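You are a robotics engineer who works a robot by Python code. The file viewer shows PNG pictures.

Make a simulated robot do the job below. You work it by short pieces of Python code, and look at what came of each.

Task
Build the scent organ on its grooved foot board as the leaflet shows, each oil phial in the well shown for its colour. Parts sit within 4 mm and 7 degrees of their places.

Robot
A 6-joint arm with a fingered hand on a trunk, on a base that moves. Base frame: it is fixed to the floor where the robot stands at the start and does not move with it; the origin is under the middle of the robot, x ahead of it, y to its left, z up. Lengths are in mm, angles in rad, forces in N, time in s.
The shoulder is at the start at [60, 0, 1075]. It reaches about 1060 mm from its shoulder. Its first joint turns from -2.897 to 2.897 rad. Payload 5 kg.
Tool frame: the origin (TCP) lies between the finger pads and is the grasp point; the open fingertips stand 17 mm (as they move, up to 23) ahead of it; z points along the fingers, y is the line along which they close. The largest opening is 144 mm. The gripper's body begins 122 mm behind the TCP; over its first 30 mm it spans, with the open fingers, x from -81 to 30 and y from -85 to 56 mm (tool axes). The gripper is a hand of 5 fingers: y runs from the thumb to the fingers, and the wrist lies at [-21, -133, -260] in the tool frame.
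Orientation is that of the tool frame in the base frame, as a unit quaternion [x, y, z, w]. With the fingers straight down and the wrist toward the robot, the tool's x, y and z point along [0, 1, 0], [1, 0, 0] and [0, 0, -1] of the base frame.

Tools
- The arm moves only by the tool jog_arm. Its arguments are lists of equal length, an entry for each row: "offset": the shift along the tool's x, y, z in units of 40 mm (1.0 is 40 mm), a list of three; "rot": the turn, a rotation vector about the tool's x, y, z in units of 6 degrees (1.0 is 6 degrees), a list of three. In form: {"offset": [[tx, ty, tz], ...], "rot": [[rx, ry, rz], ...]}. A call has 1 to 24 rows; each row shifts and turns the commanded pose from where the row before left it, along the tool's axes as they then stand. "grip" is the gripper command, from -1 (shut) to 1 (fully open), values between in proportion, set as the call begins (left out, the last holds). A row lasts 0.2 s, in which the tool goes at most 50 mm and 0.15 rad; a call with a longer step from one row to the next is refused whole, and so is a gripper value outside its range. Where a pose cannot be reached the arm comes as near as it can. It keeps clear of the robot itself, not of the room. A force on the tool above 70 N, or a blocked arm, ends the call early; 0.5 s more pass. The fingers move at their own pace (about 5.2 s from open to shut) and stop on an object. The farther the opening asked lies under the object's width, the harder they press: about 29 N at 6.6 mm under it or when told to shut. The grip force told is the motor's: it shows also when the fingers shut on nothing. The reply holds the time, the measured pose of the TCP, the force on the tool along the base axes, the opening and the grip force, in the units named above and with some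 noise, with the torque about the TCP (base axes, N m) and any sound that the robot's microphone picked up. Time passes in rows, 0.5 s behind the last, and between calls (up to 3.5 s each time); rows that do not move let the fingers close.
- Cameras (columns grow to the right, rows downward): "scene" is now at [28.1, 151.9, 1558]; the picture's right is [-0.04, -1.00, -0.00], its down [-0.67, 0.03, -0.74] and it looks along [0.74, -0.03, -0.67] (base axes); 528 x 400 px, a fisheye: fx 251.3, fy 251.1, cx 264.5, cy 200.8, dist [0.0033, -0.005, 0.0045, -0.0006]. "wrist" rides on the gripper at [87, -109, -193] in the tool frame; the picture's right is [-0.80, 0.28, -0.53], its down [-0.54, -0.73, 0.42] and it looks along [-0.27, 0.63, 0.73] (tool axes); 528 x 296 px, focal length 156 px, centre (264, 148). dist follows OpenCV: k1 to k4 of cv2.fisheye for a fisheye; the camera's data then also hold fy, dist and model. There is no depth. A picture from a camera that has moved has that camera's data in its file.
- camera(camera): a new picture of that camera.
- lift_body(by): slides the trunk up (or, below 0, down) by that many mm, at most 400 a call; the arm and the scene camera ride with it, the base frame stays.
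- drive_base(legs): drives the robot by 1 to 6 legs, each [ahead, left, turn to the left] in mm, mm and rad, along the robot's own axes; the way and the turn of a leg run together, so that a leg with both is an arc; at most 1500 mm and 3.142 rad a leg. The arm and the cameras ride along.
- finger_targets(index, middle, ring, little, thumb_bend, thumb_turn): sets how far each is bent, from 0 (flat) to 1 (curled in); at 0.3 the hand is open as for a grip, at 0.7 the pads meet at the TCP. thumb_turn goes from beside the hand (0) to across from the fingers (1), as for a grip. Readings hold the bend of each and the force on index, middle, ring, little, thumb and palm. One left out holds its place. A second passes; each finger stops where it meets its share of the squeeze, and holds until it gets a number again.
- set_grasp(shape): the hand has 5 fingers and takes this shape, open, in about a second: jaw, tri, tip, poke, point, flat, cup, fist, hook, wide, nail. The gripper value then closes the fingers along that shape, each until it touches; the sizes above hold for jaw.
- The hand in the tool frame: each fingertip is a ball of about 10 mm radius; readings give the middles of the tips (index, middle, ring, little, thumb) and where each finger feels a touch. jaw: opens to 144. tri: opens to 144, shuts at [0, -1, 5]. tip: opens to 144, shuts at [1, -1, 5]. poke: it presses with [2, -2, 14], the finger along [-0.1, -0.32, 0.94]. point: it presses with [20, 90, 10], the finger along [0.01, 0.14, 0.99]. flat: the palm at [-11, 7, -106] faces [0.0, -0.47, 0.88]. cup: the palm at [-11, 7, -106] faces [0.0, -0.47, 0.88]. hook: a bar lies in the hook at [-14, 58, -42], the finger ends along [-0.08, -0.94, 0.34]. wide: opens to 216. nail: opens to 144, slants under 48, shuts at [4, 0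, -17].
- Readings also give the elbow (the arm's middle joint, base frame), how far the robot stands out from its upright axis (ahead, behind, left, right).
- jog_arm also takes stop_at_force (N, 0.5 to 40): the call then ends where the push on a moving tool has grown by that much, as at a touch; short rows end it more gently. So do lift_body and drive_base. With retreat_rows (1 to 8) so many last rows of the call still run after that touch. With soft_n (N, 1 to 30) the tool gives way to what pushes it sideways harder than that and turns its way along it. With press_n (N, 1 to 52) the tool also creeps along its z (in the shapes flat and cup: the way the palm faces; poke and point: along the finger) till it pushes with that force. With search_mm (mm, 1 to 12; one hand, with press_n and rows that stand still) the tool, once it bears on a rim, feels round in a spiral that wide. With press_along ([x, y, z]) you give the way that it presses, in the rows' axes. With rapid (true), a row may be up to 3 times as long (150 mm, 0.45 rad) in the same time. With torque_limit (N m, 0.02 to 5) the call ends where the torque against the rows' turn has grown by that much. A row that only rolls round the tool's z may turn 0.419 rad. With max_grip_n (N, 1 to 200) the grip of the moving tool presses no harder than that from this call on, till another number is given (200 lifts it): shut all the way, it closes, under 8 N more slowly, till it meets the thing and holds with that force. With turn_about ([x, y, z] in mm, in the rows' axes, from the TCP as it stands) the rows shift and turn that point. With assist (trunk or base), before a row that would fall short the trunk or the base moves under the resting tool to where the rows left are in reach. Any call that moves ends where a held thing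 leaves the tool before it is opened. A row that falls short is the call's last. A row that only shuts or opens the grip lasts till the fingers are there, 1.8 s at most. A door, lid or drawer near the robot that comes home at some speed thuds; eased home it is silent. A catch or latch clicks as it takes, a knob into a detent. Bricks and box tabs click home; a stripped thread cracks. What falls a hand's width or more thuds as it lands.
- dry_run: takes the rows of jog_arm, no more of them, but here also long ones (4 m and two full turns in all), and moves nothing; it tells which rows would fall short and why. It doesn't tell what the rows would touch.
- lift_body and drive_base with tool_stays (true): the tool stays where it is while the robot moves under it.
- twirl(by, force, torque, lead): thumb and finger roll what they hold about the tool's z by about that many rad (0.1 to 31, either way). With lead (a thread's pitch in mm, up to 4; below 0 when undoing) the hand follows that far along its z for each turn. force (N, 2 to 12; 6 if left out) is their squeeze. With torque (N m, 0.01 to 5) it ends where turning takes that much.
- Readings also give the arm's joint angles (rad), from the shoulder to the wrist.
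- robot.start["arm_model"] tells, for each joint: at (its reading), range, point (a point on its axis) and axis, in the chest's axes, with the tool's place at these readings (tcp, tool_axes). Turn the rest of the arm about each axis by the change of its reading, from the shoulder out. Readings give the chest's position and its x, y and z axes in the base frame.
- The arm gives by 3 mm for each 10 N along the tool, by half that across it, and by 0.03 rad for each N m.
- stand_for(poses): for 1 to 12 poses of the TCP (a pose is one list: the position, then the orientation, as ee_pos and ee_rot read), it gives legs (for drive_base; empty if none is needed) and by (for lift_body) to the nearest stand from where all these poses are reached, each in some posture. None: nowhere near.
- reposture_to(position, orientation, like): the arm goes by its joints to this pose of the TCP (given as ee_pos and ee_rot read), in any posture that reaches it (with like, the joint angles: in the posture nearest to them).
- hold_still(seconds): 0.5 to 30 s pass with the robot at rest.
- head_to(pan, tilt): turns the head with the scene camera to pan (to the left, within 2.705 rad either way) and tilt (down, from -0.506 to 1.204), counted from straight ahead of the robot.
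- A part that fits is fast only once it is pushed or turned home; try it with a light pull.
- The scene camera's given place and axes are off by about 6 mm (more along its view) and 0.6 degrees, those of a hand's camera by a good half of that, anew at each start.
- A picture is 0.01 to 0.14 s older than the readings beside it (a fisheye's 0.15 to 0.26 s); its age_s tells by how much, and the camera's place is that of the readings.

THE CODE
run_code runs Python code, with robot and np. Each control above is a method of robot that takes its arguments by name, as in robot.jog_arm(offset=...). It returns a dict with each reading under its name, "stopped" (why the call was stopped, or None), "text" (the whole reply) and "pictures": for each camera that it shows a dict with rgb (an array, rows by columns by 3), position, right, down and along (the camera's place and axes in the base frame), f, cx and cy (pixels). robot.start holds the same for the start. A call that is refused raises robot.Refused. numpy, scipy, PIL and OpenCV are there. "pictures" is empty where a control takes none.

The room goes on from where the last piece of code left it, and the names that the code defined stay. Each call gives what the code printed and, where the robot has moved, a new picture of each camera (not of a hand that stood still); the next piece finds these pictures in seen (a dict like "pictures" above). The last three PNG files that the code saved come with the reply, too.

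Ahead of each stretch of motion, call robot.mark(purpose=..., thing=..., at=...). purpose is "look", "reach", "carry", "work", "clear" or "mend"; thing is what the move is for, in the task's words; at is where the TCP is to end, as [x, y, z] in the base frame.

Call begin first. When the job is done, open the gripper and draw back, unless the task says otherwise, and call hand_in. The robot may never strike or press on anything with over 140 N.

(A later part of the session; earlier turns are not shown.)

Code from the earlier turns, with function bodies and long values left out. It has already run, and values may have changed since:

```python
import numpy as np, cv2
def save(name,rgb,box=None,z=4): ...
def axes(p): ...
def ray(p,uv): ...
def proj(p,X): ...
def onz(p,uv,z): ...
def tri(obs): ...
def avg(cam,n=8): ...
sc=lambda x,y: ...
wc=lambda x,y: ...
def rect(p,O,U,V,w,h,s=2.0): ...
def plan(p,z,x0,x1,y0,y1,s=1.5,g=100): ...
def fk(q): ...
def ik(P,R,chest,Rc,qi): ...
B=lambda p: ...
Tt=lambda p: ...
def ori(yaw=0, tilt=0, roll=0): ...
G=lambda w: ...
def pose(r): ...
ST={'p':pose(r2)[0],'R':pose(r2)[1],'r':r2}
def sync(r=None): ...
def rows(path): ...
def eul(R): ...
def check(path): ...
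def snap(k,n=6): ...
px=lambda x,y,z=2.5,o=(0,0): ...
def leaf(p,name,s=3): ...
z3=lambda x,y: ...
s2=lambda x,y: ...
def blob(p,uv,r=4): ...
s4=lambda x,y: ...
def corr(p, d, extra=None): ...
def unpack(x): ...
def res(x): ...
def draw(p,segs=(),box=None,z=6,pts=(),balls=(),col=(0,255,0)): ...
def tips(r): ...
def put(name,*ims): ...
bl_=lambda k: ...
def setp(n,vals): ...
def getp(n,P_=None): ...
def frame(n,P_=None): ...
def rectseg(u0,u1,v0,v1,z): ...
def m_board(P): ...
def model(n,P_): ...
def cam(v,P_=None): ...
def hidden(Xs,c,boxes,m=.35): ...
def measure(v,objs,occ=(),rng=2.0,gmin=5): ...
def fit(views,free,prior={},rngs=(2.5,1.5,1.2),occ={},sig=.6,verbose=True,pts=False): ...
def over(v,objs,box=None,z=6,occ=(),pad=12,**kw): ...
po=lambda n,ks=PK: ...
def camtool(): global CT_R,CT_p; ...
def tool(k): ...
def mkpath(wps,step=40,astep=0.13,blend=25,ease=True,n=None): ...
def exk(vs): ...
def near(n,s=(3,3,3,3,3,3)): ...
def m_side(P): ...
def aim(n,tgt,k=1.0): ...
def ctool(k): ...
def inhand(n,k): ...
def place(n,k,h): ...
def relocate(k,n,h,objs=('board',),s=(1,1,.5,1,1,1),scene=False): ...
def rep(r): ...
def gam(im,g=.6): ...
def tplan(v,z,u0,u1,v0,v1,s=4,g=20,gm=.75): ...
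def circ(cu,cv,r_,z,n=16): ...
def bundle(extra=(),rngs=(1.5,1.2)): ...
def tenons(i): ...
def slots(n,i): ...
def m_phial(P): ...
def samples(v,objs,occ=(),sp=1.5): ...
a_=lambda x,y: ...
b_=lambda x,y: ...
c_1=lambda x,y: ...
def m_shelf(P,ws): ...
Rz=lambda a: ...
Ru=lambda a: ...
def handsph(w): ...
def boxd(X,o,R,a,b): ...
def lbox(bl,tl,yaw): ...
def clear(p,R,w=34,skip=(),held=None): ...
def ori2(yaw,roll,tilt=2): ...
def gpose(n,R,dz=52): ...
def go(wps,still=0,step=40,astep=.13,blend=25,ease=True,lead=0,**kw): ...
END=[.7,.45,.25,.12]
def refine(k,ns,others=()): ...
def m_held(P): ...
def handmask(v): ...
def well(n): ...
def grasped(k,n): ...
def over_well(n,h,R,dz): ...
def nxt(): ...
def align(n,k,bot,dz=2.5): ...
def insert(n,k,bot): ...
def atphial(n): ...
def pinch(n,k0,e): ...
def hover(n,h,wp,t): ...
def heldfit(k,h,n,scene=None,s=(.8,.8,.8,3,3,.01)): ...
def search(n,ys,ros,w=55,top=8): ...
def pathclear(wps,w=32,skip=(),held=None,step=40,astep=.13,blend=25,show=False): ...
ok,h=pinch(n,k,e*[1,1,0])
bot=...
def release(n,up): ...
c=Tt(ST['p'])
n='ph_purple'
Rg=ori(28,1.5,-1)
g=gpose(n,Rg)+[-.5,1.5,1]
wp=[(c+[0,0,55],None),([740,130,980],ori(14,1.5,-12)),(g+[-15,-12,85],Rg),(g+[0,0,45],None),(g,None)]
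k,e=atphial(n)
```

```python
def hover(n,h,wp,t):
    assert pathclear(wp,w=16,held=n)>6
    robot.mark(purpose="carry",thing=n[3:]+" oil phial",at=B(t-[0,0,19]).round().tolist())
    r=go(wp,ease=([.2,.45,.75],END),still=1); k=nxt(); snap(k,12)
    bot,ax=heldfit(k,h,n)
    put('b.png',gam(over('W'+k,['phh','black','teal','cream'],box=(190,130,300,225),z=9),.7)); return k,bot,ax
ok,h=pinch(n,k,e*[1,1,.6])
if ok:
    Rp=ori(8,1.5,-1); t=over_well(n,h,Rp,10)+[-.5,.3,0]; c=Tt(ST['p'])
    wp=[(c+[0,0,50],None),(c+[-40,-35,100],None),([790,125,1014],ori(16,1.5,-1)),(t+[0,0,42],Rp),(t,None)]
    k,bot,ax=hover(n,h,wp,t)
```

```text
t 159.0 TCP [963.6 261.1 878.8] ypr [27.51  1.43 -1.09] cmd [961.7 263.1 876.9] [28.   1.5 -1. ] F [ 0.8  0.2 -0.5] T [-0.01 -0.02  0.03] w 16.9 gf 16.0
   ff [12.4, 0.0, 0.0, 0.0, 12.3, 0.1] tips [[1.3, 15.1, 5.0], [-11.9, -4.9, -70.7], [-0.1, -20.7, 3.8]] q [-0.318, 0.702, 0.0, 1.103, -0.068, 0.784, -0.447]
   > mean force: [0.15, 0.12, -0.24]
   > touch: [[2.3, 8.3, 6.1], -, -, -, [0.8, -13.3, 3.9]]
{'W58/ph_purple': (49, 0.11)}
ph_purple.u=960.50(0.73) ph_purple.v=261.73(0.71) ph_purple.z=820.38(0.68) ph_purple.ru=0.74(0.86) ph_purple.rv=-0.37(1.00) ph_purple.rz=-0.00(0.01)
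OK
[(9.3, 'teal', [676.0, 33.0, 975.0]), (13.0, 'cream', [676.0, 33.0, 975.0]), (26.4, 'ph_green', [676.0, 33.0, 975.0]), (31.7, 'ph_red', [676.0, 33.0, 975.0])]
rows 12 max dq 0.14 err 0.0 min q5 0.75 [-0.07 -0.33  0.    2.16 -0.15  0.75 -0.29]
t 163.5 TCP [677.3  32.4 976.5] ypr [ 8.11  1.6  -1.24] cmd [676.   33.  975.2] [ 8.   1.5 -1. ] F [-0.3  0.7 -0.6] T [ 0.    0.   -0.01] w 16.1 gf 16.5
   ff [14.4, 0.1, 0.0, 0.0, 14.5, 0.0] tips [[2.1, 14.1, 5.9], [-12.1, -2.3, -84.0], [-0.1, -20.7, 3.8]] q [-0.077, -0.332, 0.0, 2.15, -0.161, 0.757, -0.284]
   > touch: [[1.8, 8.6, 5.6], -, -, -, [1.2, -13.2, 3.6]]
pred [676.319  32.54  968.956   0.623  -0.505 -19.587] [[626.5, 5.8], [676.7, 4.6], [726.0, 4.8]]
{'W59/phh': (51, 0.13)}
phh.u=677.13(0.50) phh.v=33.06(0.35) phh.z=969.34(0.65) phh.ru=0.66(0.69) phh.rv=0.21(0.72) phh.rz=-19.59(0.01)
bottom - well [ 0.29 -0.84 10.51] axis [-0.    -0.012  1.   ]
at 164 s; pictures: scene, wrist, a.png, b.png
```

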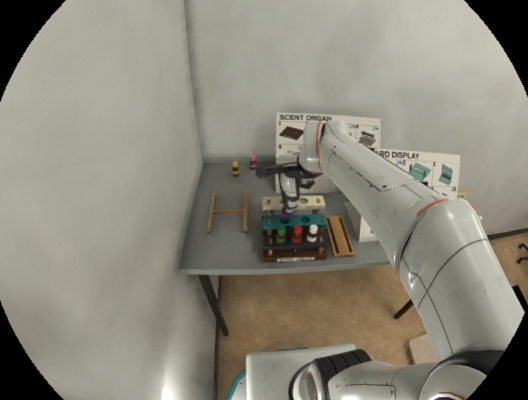

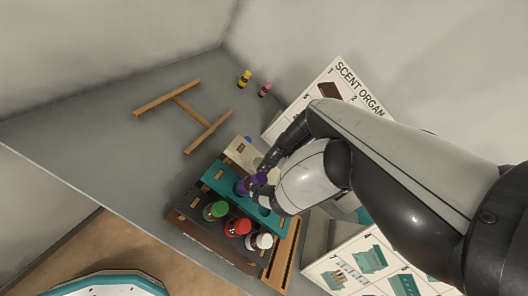

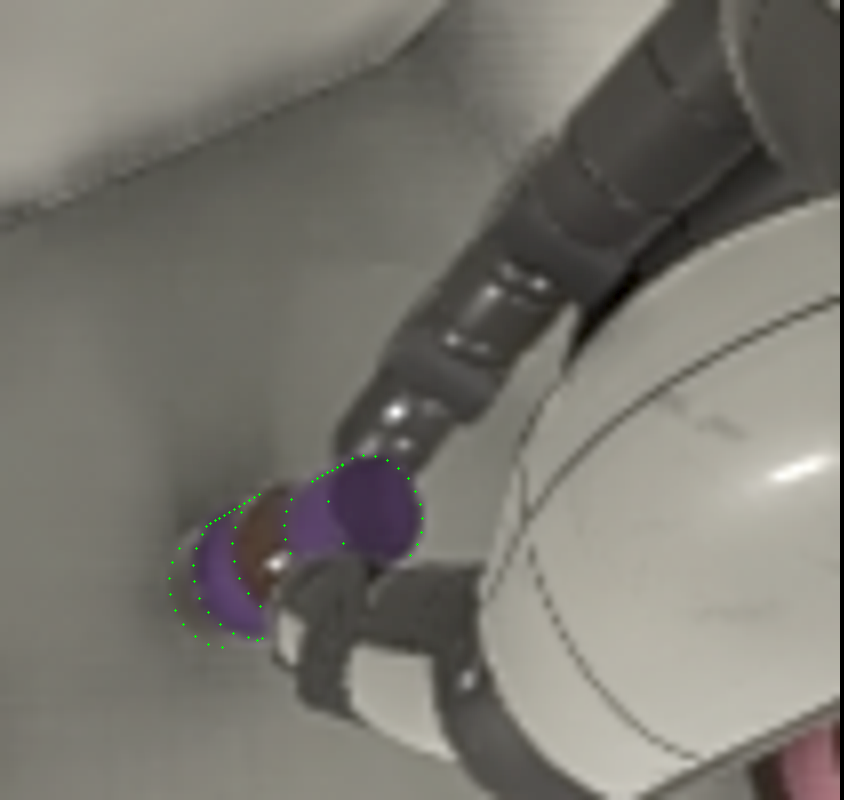

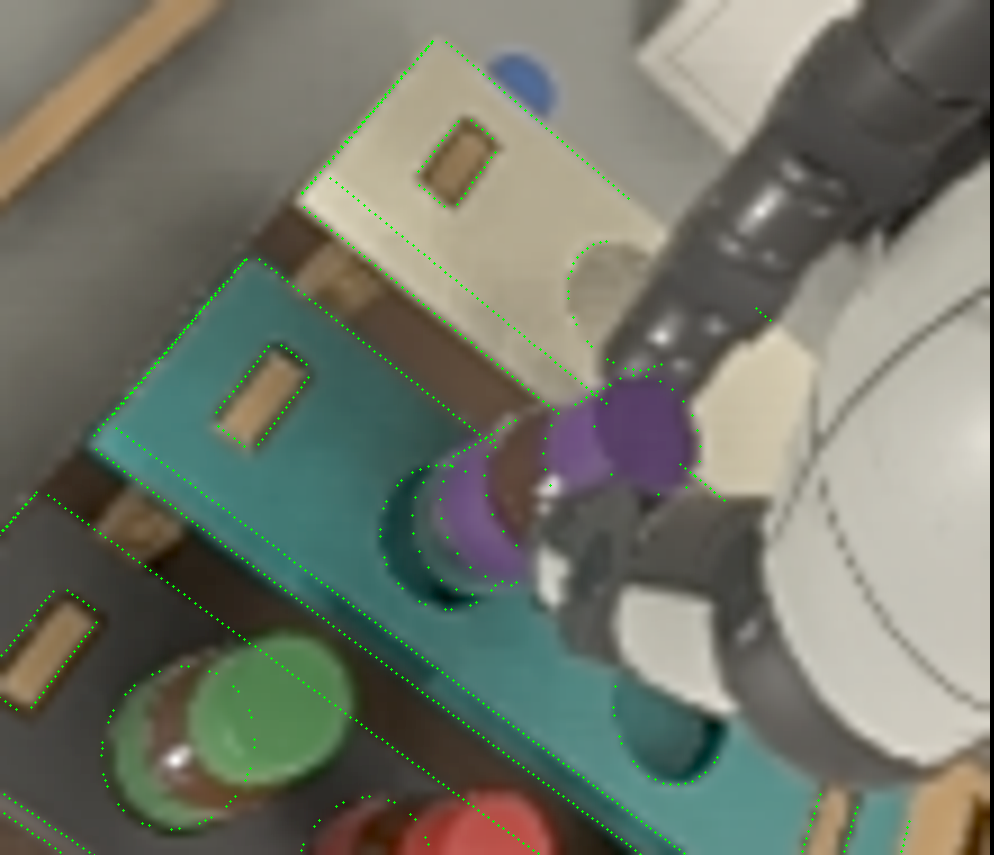

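```python
k,bot=align(n,k,bot)
if np.linalg.norm((bot-well(n))[:2])<2: k,bot=insert(n,k,bot)
put('b.png',gam(draw(cam('S'+k),box=(255,175,340,270),z=10),.7))
```

```text
t 164.6 TCP [678.5  34.2 969.2] ypr [ 8.11  1.44 -1.22] cmd [675.7  33.8 967.2] [ 8.   1.5 -1. ] F [-0.3  0.7 -0.8] T [-0.01  0.    0.01] w 16.0 gf 15.6
   ff [14.5, 0.0, 0.1, 0.0, 14.4, 0.0] tips [[2.1, 14.1, 5.9], [-12.1, -2.3, -84.0], [-0.1, -20.7, 3.8]] q [-0.082, -0.328, 0.0, 2.166, -0.159, 0.735, -0.271]
   > touch: [[1.8, 7.8, 5.6], -, -, -, [0.6, -12.5, 3.4]]
pred [674.579  34.424 963.567   0.737   0.385 -19.549] [[625.6, 5.5], [675.9, 4.7], [726.0, 4.7]]
{'W60/phh': (52, 0.16)}
phh.u=675.38(0.39) phh.v=35.04(0.29) phh.z=963.65(0.38) phh.ru=0.89(0.62) phh.rv=0.23(0.63) phh.rz=-19.55(0.01)
bottom - well [-0.6   1.23  4.83] axis [-0.001 -0.016  1.   ]
t 166.9 TCP [678.3  30.6 956.5] ypr [ 7.95  1.54 -1.15] cmd [676.3  32.6 956.5] [ 8.   1.5 -1. ] F [ 0.3  0.3 -0.4] T [-0.01 -0.04 -0.02] w 15.6 gf 16.8
   ff [15.0, 0.0, 0.1, 0.0, 14.9, 0.0] tips [[1.1, 15.5, 6.1], [-12.1, -2.3, -84.0], [1.7, -19.8, 3.7]] q [-0.072, -0.319, 0.0, 2.189, -0.136, 0.696, -0.279]
   > touch: [[1.1, 8.1, 5.8], -, -, -, [1.9, -11.4, 4.1]]
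   > stopped in row 9: the force on the tool changed by as much as was asked; the commanded pose now lies on the row's line, as far along as the tool got
pred [676.521  32.162 950.628   0.958   0.156 -19.592] [[625.2, 5.2], [675.5, 4.8], [725.7, 4.8]]
{'W61/phh': (37, 0.11)}
phh.u=676.81(0.51) phh.v=32.59(0.41) phh.z=950.71(0.53) phh.ru=2.01(1.05) phh.rv=1.16(1.21) phh.rz=-19.59(0.01)
bottom - well [ 0.81 -0.04 -8.08] axis [ 0.007 -0.04   0.999]
at 167 s; pictures: scene, wrist, a.png, b.png
```

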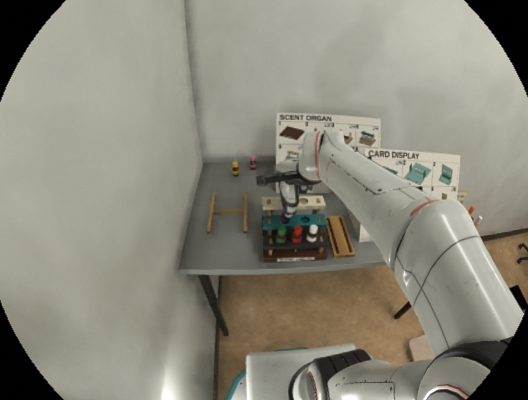

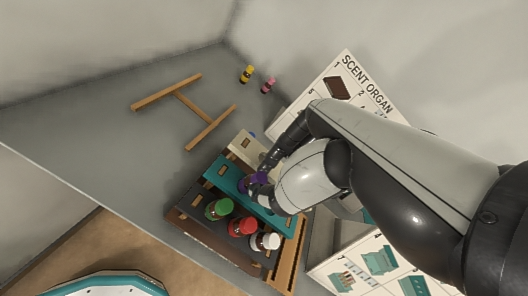

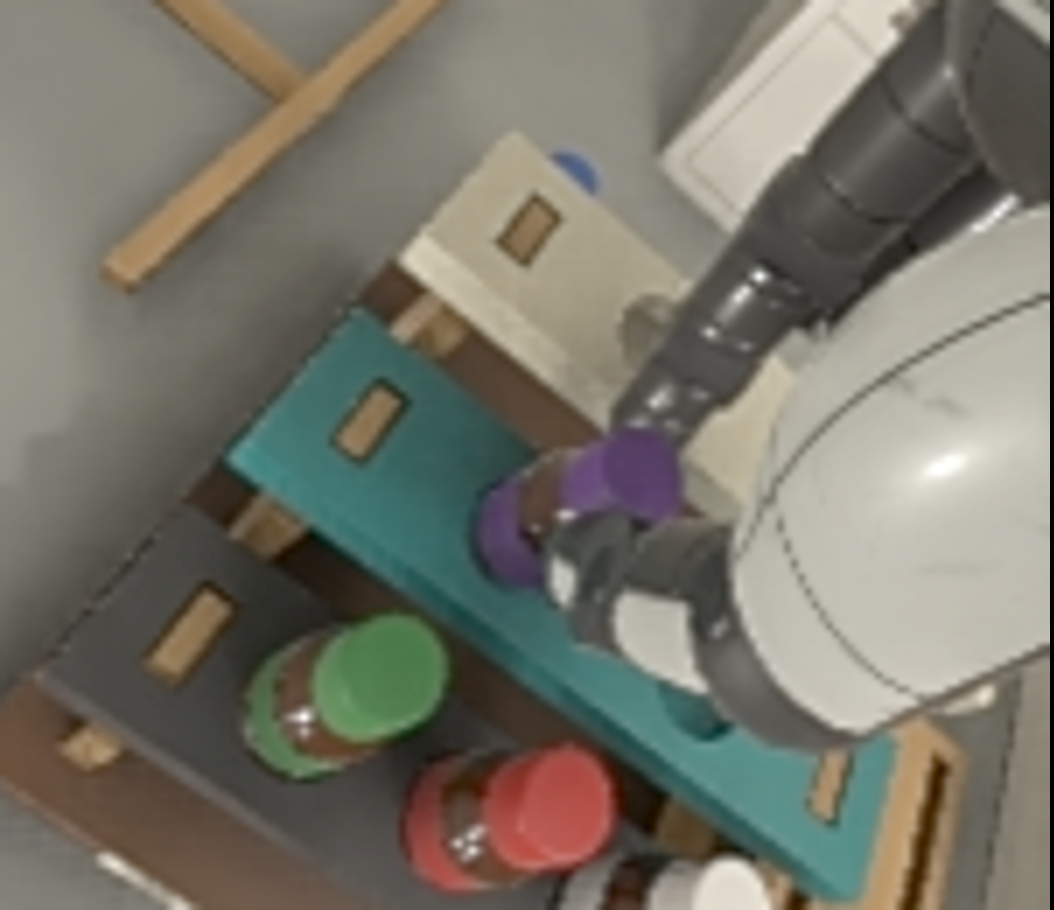

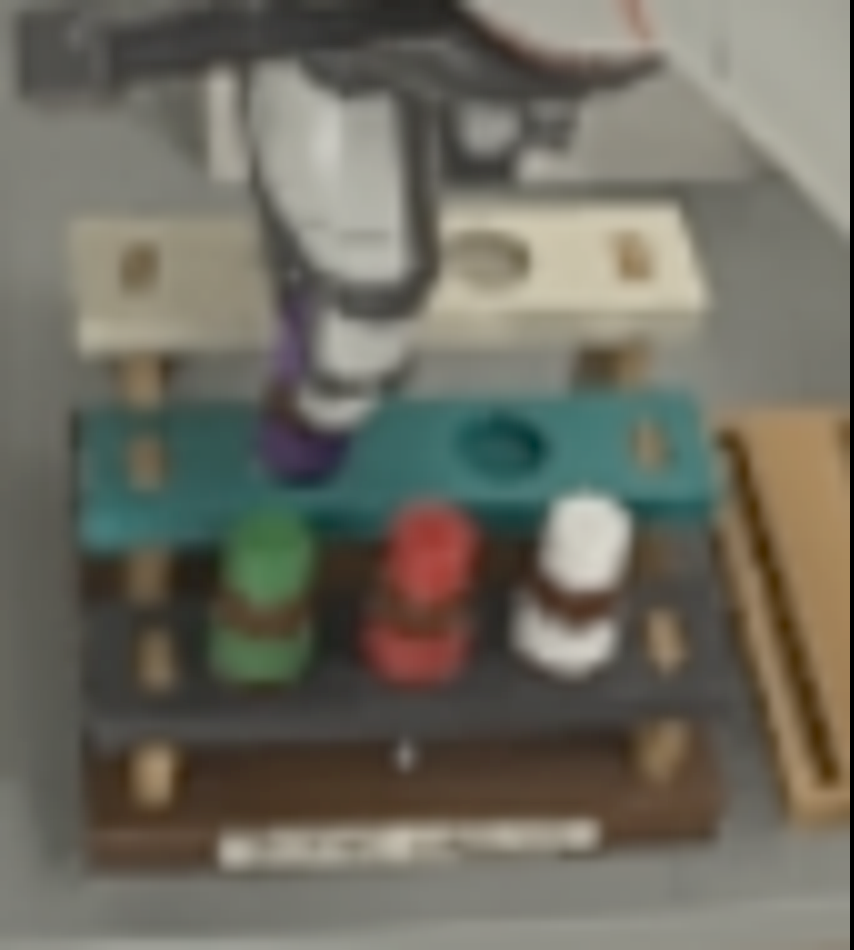

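```python
c=Tt(ST['p']); setp('ph_purple',np.r_[well('ph_purple')-[0,0,9.4],0,0,0]); n='ph_pink'
Rg=ori(56,1.5,-35); g=gpose(n,Rg)+[-.8,1.5,0]
wp=[(c+[0,0,50],None),([820,90,1000],ori(26,1.5,-15)),(g+[-35,15,80],Rg),(g+[0,0,45],None),(g,None)]
assert pathclear(wp,w=56,skip=['ph_purple',n])>12
print(clear(well(n)+[0,3,47],ori(10,1.5,-35),38,[n])[:4])
k=release('ph_purple',c+[0,0,50])
robot.mark(purpose="reach",thing="pink oil phial",at=B(g).round().tolist())
r=go(wp,ease=([.3,.6],END),still=1,grip=G(55))
k,e=atphial(n)
put('b.png',gam(draw(cam('S'+k),box=(205,130,340,270),z=7),.7))
```

```text
[(19.4, 'cream', [676.0, 33.0, 970.0]), (21.5, 'back', [1063.0, 130.0, 890.0]), (29.3, 'ph_green', [676.0, 33.0, 970.0]), (29.4, 'ph_red', [676.0, 33.0, 970.0])]
rows 13 max dq 0.16 err 0.0 min q5 0.49 [-0.17  0.75  0.    1.12  0.2   0.49 -1.36]
[(4.4, 'cream'), (14.4, 'ph_white'), (26.3, 'ph_red'), (32.2, 'ph_purple')]
t 168.4 TCP [677.4  33.1 955.6] ypr [ 8.11  1.44 -1.22] cmd [676.3  32.6 956.5] [ 8.   1.5 -1. ] F [-0.  -0.2  0.4] T [0.02 0.03 0.03] w 39.5 gf 0.1
   ff [0.1, 0.0, 0.0, 0.1, 0.1, 0.0] tips [[1.0, 28.4, 4.7], [-12.2, -4.8, -70.7], [-0.4, -29.5, 4.8]] q [-0.073, -0.319, 0.0, 2.192, -0.138, 0.696, -0.276]
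   > mean force: [0.13, -0.02, 0.04]
t 172.8 TCP [1066.1  128.3  876.2] ypr [ 55.84   1.22 -35.46] cmd [1063.4  130.1  877.1] [ 56.    1.5 -35. ] F [-0.4  0.3  0.2] T [-0.02 -0.01 -0.03] w 55.6 gf 0.0
   ff [0.0, 0.1, 0.0, 0.0, 0.0, 0.1] tips [[0.3, 36.4, 4.9], [-11.5, -4.9, -66.0], [0.2, -38.7, 3.4]] q [-0.173, 0.749, 0.0, 1.119, 0.185, 0.482, -1.354]
{'W63/ph_pink': (79, 0.16)}
ph_pink.u=1066.74(0.37) ph_pink.v=127.37(0.27) ph_pink.z=821.17(0.10) ph_pink.ru=-0.00(0.01) ph_pink.rv=0.00(0.01) ph_pink.rz=-0.00(0.01)
ctool [1065.   128.   875.5] move by [0.01 1.77 1.56]
at 173 s; pictures: scene, wrist, a.png, b.png
```

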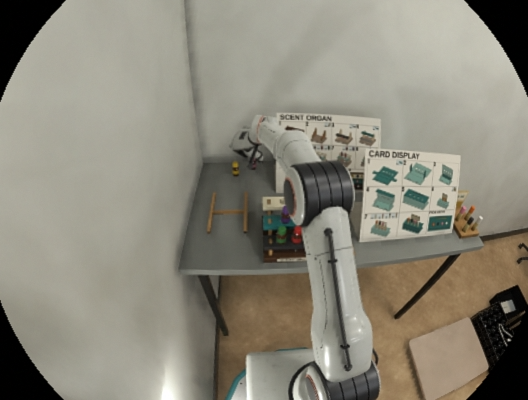

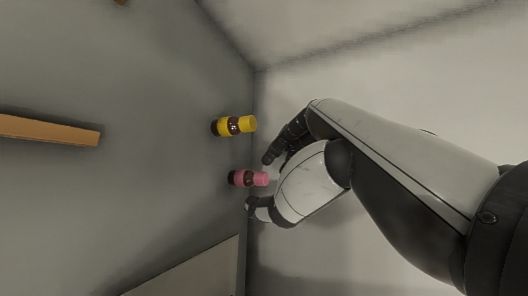

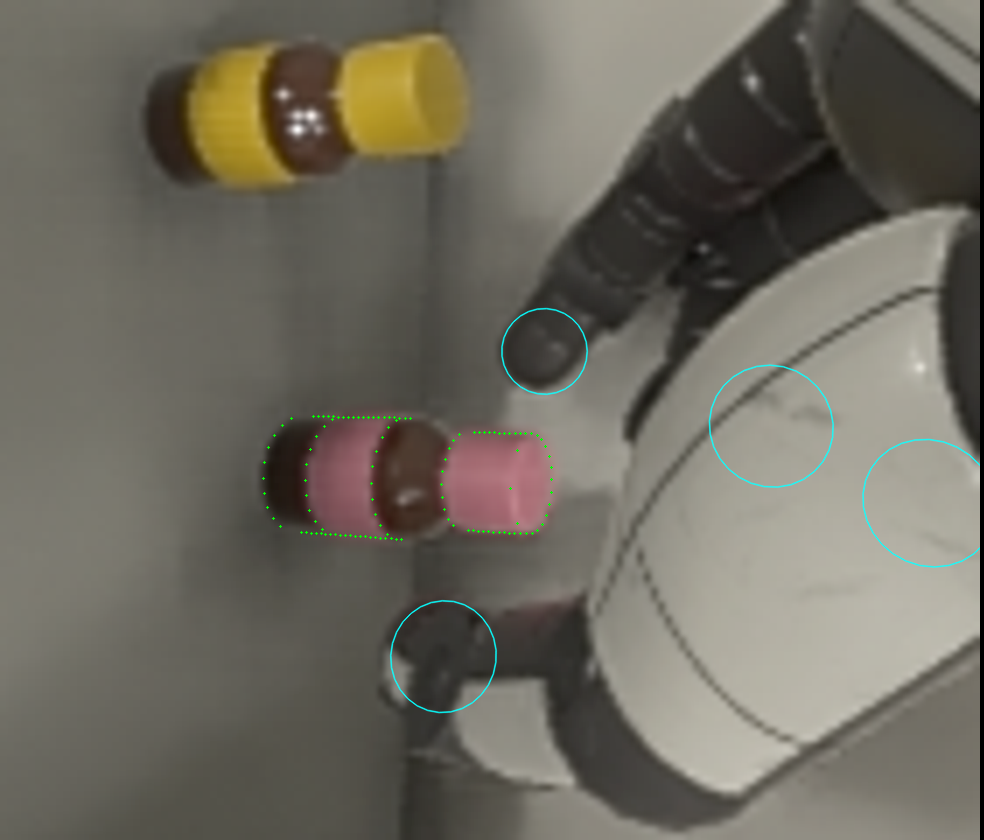

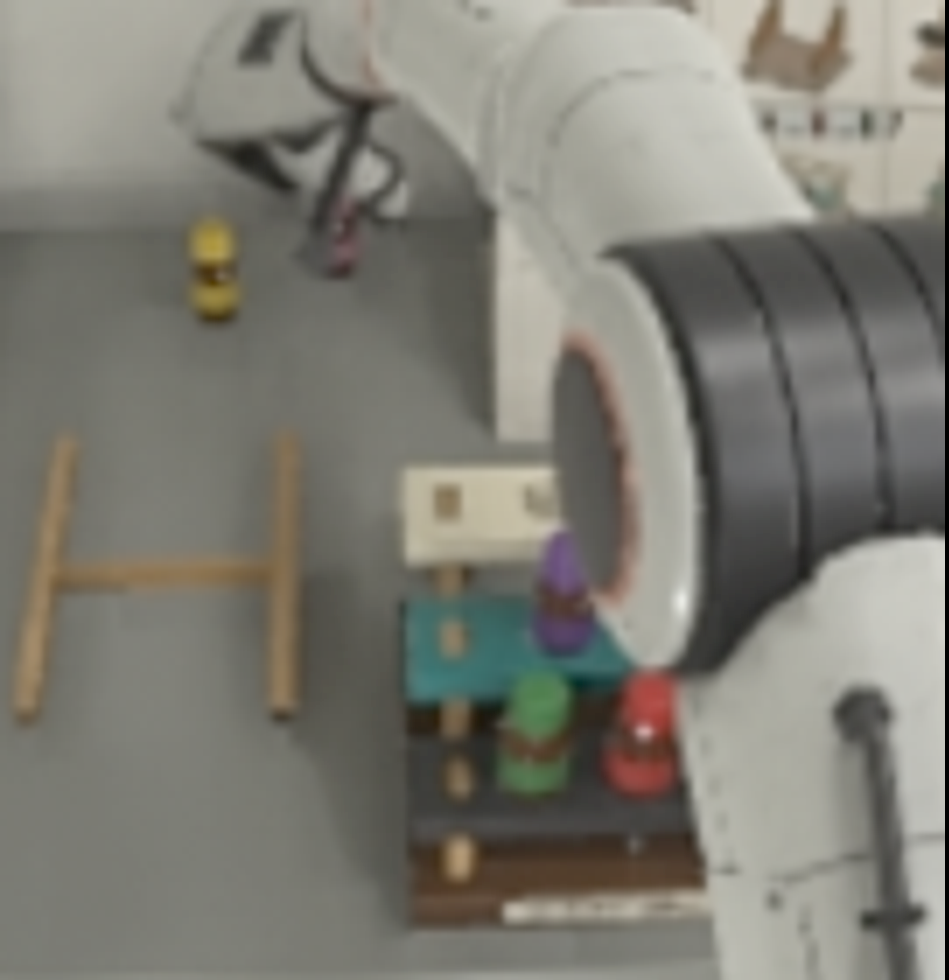

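```python
ok,h=pinch(n,k,e*[1,.8,1]+[0,0,.3])
if ok:
    Rp=ori(14,1.5,-35); t=over_well(n,h,Rp,10)+[-.8,.3,0]; c=Tt(ST['p'])
    print(clear(t-[0,0,19],Rp,38,[n])[:4])
    wp=[(c+[0,0,50],None),(c+[-60,8,100],None),([880,80,1016],ori(38,1.5,-35)),([765,-20,1018],ori(20,1.5,-35)),(t+[0,0,44],Rp),(t,None)]
    k,bot,ax=hover(n,h,wp,t)
```

```text
t 174.9 TCP [1065.7  130.6  878.5] ypr [ 55.92   1.41 -35.28] cmd [1063.4  131.5  878.9] [ 56.    1.5 -35. ] F [0.8 0.8 1.4] T [0.04 0.02 0.  ] w 15.3 gf 13.8
   ff [1.6, 0.0, 0.0, 0.0, 1.3, 0.1] tips [[1.0, 16.7, 5.9], [-11.5, -4.9, -66.0], [0.6, -21.6, 3.2]] q [-0.175, 0.749, 0.0, 1.114, 0.175, 0.487, -1.346]
   > mean force: [-0.22, 0.09, -0.12]
   > touch: [[0.7, 9.2, 6.2], -, -, -, [-0.3, -12.1, 4.7]]
{'W64/ph_pink': (67, 0.16)}
ph_pink.u=1067.89(0.88) ph_pink.v=127.83(0.48) ph_pink.z=821.45(0.61) ph_pink.ru=0.13(0.75) ph_pink.rv=0.44(1.06) ph_pink.rz=-0.00(0.01)
CHECK
at 175 s; pictures: scene, wrist, a.png
```

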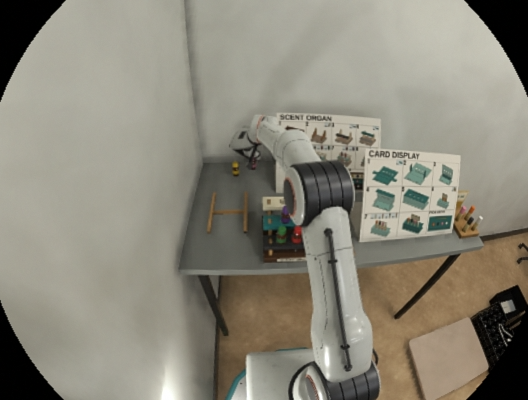

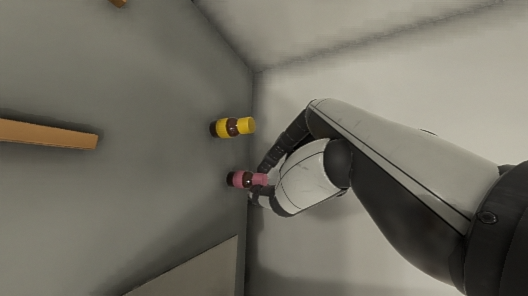

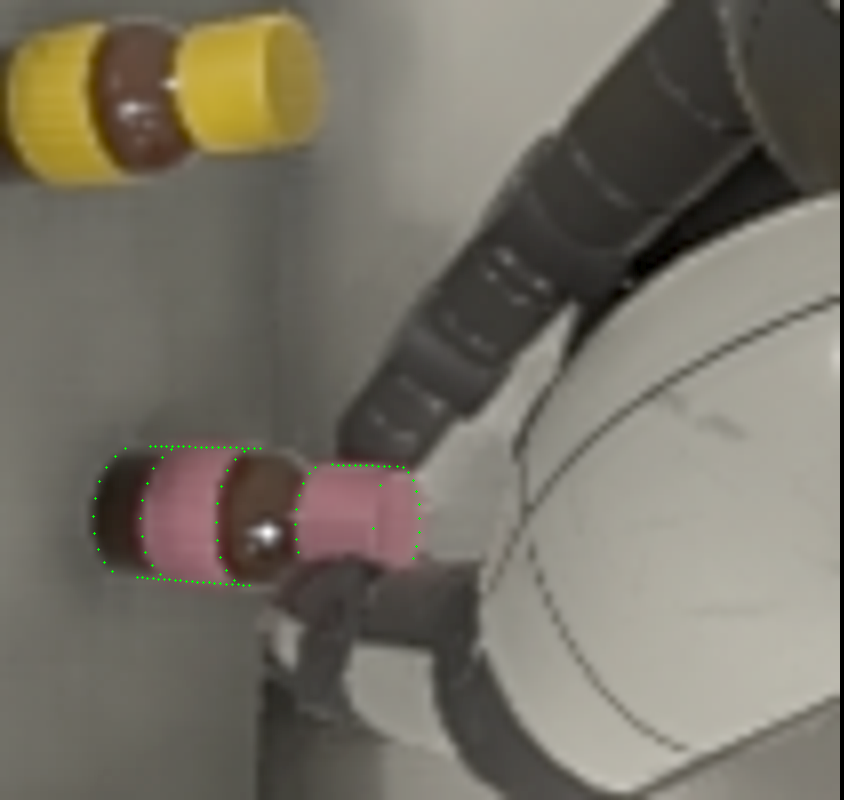

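```python
r=go([],still=3); print(r['bend'])
ft=np.array(r['fingertips']); ok=min(r['finger forces'][0],r['finger forces'][4])>9 and abs(ft[0,1]+ft[4,1])<12 and abs(ft[0,0]-ft[4,0])<5
def carry_pink():
    Rp=ori(14,1.5,-35); t=over_well(n,h,Rp,10)+[-.8,.3,0]; c=Tt(ST['p'])
    print(clear(t-[0,0,19],Rp,38,[n])[:4])
    wp=[(c+[0,0,50],None),(c+[-60,8,100],None),([880,80,1016],ori(38,1.5,-35)),([765,-20,1018],ori(20,1.5,-35)),(t+[0,0,44],Rp),(t,None)]
    return hover(n,h,wp,t)
if ok: k,bot,ax=carry_pink()
```

```text
t 176.0 TCP [1065.8  130.5  878.2] ypr [ 55.92   1.41 -35.28] cmd [1063.4  131.5  878.9] [ 56.    1.5 -35. ] F [-0.4  1.1  0.7] T [0.01 0.01 0.  ] w 16.4 gf 16.0
   ff [14.0, 0.0, 0.1, 0.1, 14.0, 0.1] tips [[1.9, 14.3, 6.0], [-11.4, -3.6, -80.7], [0.5, -20.3, 3.8]] q [-0.175, 0.749, 0.0, 1.114, 0.176, 0.487, -1.346]
   > mean force: [-0.06, -0.12, -0.08]
   > touch: [[1.7, 8.2, 5.0], -, -, -, [-0.5, -12.5, 4.4]]
[0.67, 1.0, 1.0, 1.0, 0.65, 1.0]
[(5.8, 'cream'), (14.9, 'ph_white'), (27.8, 'ph_purple'), (27.8, 'ph_red')]
[(8.3, 'teal', [674.0, -21.0, 974.0]), (15.7, 'cream', [674.0, -21.0, 974.0]), (21.5, 'back', [1063.0, 132.0, 892.0]), (27.2, 'ph_white', [674.0, -21.0, 974.0])]
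rows 14 max dq 0.23 err 0.0 min q5 0.53 [-0.33 -0.36  0.    2.27 -1.11  0.83  0.21]
t 180.9 TCP [674.3 -23.5 973.2] ypr [ 13.68   1.47 -34.88] cmd [673.9 -21.2 974.2] [ 14.    1.5 -35. ] F [-0.3 -0.7 -0.1] T [0. 0. 0.] w 16.4 gf 16.4
   ff [14.2, 0.1, 0.1, 0.1, 14.3, 0.1] tips [[1.8, 16.1, 6.4], [-11.0, -3.7, -83.7], [0.5, -20.3, 3.8]] q [-0.325, -0.361, 0.0, 2.269, -1.107, 0.831, 0.208]
   > touch: [[2.2, 9.4, 5.1], -, -, -, [0.5, -11.6, 3.7]]
pred [673.381 -25.138 966.342   0.349   0.686 -42.281] [[625.6, 5.1], [675.7, 4.6], [725.5, 4.8]]
{'W65/phh': (63, 0.18)}
phh.u=673.26(0.54) phh.v=-25.88(0.50) phh.z=967.58(0.44) phh.ru=-0.21(0.70) phh.rv=0.67(1.19) phh.rz=-42.28(0.01)
bottom - well [-2.89 -0.3   8.76] axis [ 0.011 -0.005  1.   ]
at 181 s; pictures: scene, wrist, b.png
```

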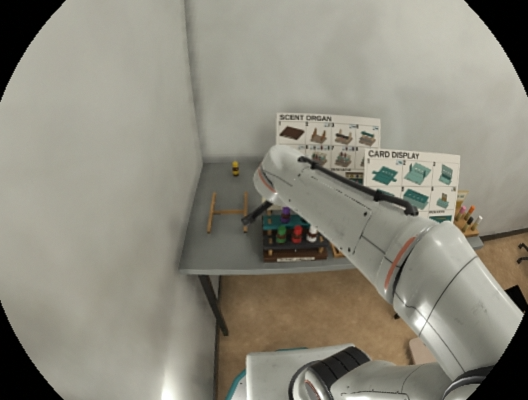

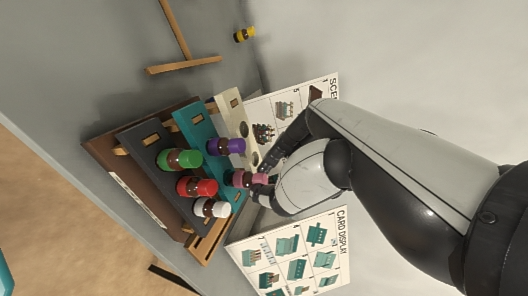

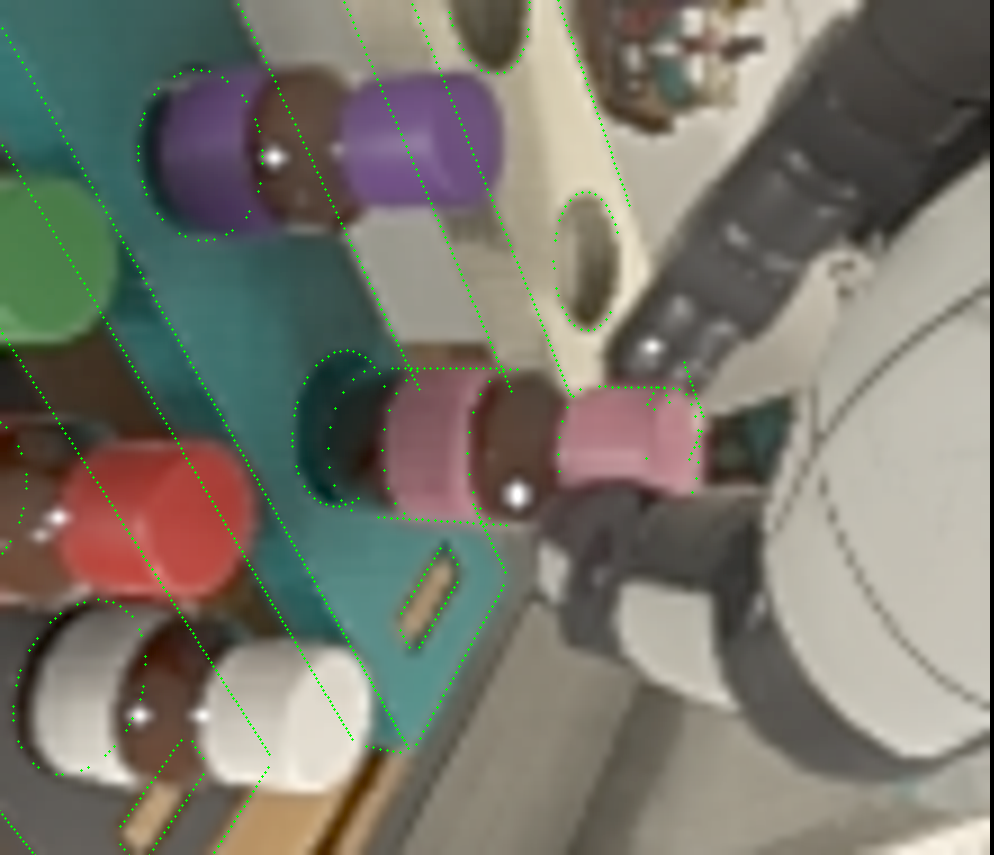

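```python
k,bot=align(n,k,bot+[.5,.5,0])
if np.linalg.norm((bot-well(n))[:2])<2: k,bot=insert(n,k,well(n)+(bot-well(n))*[.7,.7,1])
setp(n,np.r_[well(n)-[0,0,9.4],0,0,0])
search('ph_blue',range(-80,-29,8),range(-32,1,4),top=8)
search('ph_yellow',range(-8,33,8),range(-16,5,4),top=5)
```

```text
t 182.0 TCP [677.4 -22.7 966.9] ypr [ 13.68   1.47 -34.88] cmd [676.3 -21.4 967.9] [ 14.    1.5 -35. ] F [ 1.2 -0.6  0.7] T [-0.05 -0.    0.02] w 16.4 gf 16.5
   ff [14.3, 0.1, 0.0, 0.0, 14.2, 0.0] tips [[1.8, 16.1, 6.4], [-11.0, -3.7, -83.7], [0.5, -20.3, 3.8]] q [-0.325, -0.347, 0.0, 2.272, -1.119, 0.819, 0.232]
   > touch: [[2.3, 8.7, 5.2], -, -, -, [1.0, -12.2, 3.7]]
pred [676.438 -23.993 962.006  -0.172   0.662 -42.194] [[625.6, 5.0], [675.6, 4.5], [725.4, 4.7]]
{'W66/phh': (66, 0.17)}
phh.u=676.14(0.44) phh.v=-24.52(0.41) phh.z=962.07(0.31) phh.ru=-0.29(0.56) phh.rv=0.69(0.77) phh.rz=-42.19(0.01)
bottom - well [-0.01  1.11  3.25] axis [ 0.012 -0.004  1.   ]
t 184.2 TCP [676.5 -23.1 955.9] ypr [ 13.68   1.47 -34.88] cmd [676.3 -22.1 955.9] [ 14.    1.5 -35. ] F [-1.1 -0.   0.9] T [ 0.02  0.06 -0.03] w 15.9 gf 15.8
   ff [14.0, 0.0, 0.0, 0.1, 15.1, 0.0] tips [[0.6, 15.2, 5.4], [-11.0, -3.7, -83.7], [1.5, -19.8, 4.6]] q [-0.321, -0.339, 0.0, 2.292, -1.136, 0.796, 0.271]
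   > touch: [[1.2, 9.4, 5.2], -, -, -, [0.4, -12.0, 3.7]]
   > stopped in row 8: the force on the tool changed by as much as was asked; the commanded pose now lies on the row's line, as far along as the tool got
pred [676.082 -25.599 951.571  -0.241   0.672 -42.198] [[625.6, 5.0], [675.7, 4.4], [725.4, 4.7]]
{'W67/phh': (57, 0.17)}
phh.u=675.86(0.52) phh.v=-25.94(0.47) phh.z=951.81(0.39) phh.ru=1.40(0.71) phh.rv=0.86(1.35) phh.rz=-42.20(0.01)
bottom - well [ 0.58  1.03 -6.99] axis [-0.005 -0.028  1.   ]
ph_blue ((30.8, 'left'), -72, -32, [-0.38, 0.92, 0.0, 0.66, -1.96, 2.8, 0.04], [(30.8, 'left'), (34.5, 'cream'), (64.1, 'scent')])
ph_blue ((29.3, 'left'), -64, -28, [-0.41, 0.75, 0.0, 0.95, -1.57, 2.32, 0.46], [(29.3, 'left'), (32.1, 'cream'), (69.2, 'scent')])
ph_blue ((29.0, 'cream'), -72, -28, [-0.39, 0.83, 0.0, 0.8, -1.72, 2.56, 0.33], [(29.0, 'cream'), (35.7, 'left'), (70.4, 'scent')])
ph_blue ((26.8, 'cream'), -64, -24, [-0.41, 0.68, 0.0, 1.04, -1.48, 2.19, 0.6], [(26.8, 'cream'), (36.7, 'left'), (72.5, 'scent')])
ph_blue ((25.9, 'cream'), -56, -28, [-0.43, 0.66, 0.0, 1.08, -1.48, 2.13, 0.52], [(26.3, 'left'), (32.8, 'cream'), (65.4, 'scent')])
ph_blue ((25.8, 'cream'), -56, -24, [-0.42, 0.6, 0.0, 1.16, -1.4, 2.02, 0.64], [(27.9, 'cream'), (35.8, 'left'), (68.1, 'scent')])
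ph_blue ((23.5, 'cream'), -72, -24, [-0.39, 0.75, 0.0, 0.92, -1.58, 2.39, 0.53], [(23.5, 'cream'), (40.9, 'left'), (76.8, 'scent')])
ph_blue ((22.9, 'cream'), -56, -20, [-0.42, 0.54, 0.0, 1.24, -1.34, 1.92, 0.74], [(22.9, 'cream'), (45.6, 'left'), (70.7, 'scent')])
ph_yellow ((40.8, 'back'), 32, -16, [-0.29, 0.8, 0.0, 0.82, -0.31, 0.94, -0.58], [(40.8, 'back'), (74.0, 'left'), (106.8, 'scent')])
ph_yellow ((40.5, 'back'), 24, -16, [-0.32, 0.82, 0.0, 0.79, -0.47, 0.98, -0.37], [(40.5, 'back'), (50.5, 'left'), (112.2, 'scent')])
ph_yellow ((39.4, 'back'), 24, -12, [-0.29, 0.83, 0.0, 0.76, -0.38, 1.01, -0.42], [(39.4, 'back'), (61.9, 'left'), (100.7, 'scent')])
ph_yellow ((36.2, 'back'), 32, -12, [-0.26, 0.82, 0.0, 0.77, -0.23, 0.99, -0.64], [(36.2, 'back'), (84.6, 'left'), (95.9, 'scent')])
ph_yellow ((36.1, 'back'), 24, -8, [-0.26, 0.84, 0.0, 0.73, -0.29, 1.03, -0.47], [(36.1, 'back'), (73.7, 'left'), (89.2, 'scent')])
at 184 s; pictures: scene, wrist, a.png
```

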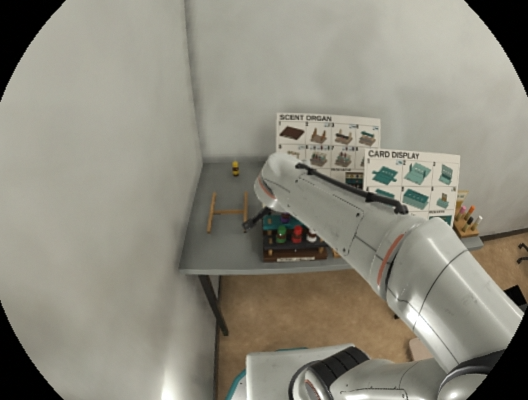

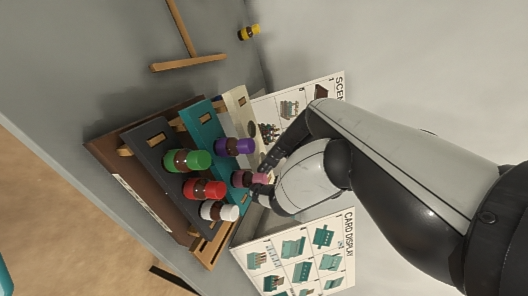

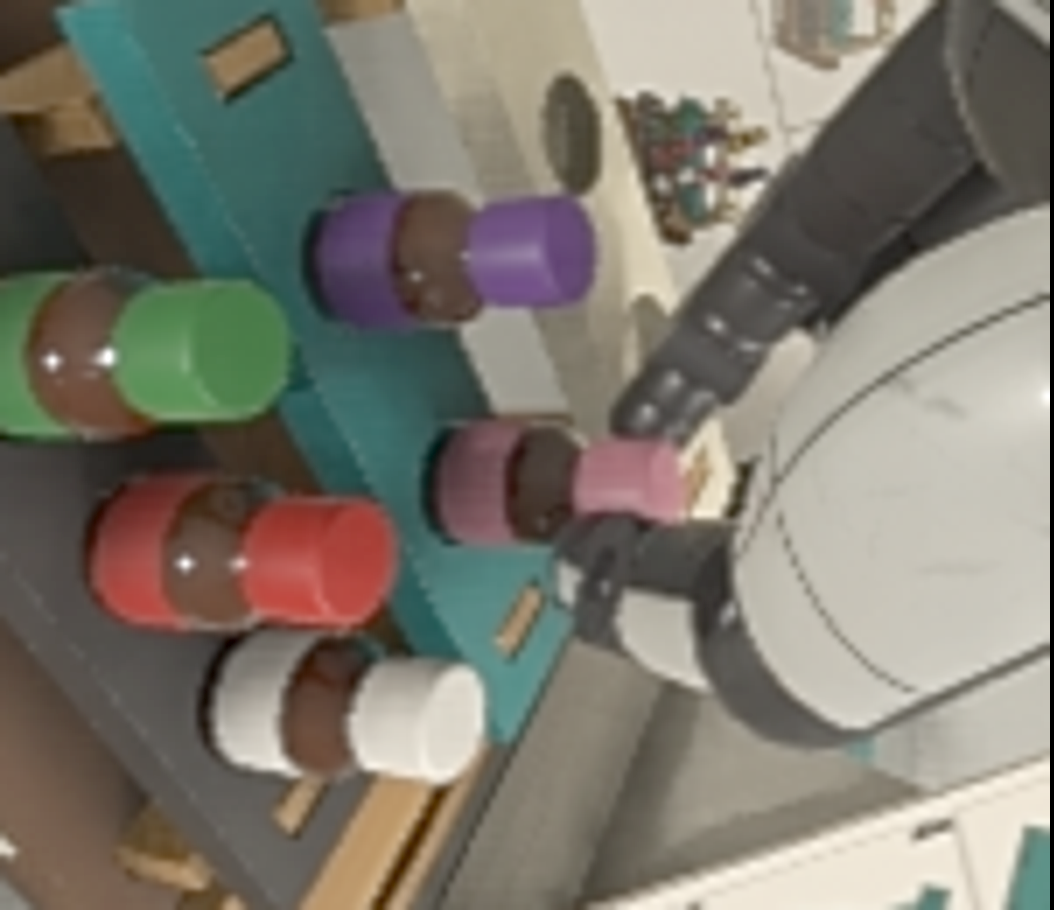

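```python
c=Tt(ST['p']); n='ph_blue'
Rg=ori(-54,1.5,-20); g=gpose(n,Rg)+[-.8,1.2,1]
wp=[(c+[0,0,52],None),(g+[8,-10,125],Rg),(g+[8,0,60],None),(g+[0,0,25],None),(g,None)]
assert pathclear(wp,w=56,skip=['ph_pink',n])>12
k=release('ph_pink',c+[0,0,52])
robot.mark(purpose="reach",thing="blue oil phial",at=B(g).round().tolist())
r=go(wp,ease=([.3,.6],END),still=1,grip=G(55))
k,e=atphial(n)
put('b.png',gam(draw(cam('S'+k),box=(205,130,340,270),z=7),.7))
```

```text
[(19.8, 'cream', [676.0, -22.0, 969.0]), (25.6, 'ph_white', [676.0, -22.0, 969.0]), (34.1, 'ph_purple', [729.0, 11.0, 1006.0]), (37.5, 'ph_red', [676.0, -22.0, 969.0])]
rows 14 max dq 0.15 err 0.0 min q5 0.86 [-0.42  0.56  0.    1.36 -1.27  1.75  0.89]
t 185.9 TCP [676.7 -22.9 955.6] ypr [ 13.68   1.47 -34.88] cmd [676.3 -22.1 955.9] [ 14.    1.5 -35. ] F [ 0.4 -0.5 -0.3] T [-0.01 -0.02  0.03] w 34.8 gf 0.1
   ff [0.1, 0.1, 0.1, 0.1, 0.0, 0.1] tips [[-0.3, 27.8, 6.0], [-11.9, -6.8, -69.2], [-0.3, -28.6, 4.4]] q [-0.321, -0.339, 0.0, 2.293, -1.138, 0.794, 0.272]
   > mean force: [-0.22, 0.08, 0.29]
t 190.5 TCP [807.5  72.5 878.6] ypr [-54.13   1.55 -20.18] cmd [803.7  74.3 877.9] [-54.    1.5 -20. ] F [-0.4 -0.1 -0.7] T [-0.01  0.02  0.  ] w 51.9 gf 0.1
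   ff [0.1, 0.0, 0.0, 0.0, 0.0, 0.0] tips [[0.2, 37.6, 6.0], [-12.3, -5.9, -66.6], [-0.3, -39.3, 4.2]] q [-0.421, 0.564, 0.0, 1.347, -1.278, 1.759, 0.883]
{'W69/ph_blue': (76, 0.13)}
ph_blue.u=802.97(0.34) ph_blue.v=71.92(0.28) ph_blue.z=820.39(0.10) ph_blue.ru=0.00(0.01) ph_blue.rv=-0.00(0.01) ph_blue.rz=0.00(0.01)
ctool [807.1  73.  878. ] move by [-2.43 -1.23 -1.2 ]
at 191 s; pictures: scene, wrist, a.png, b.png
```

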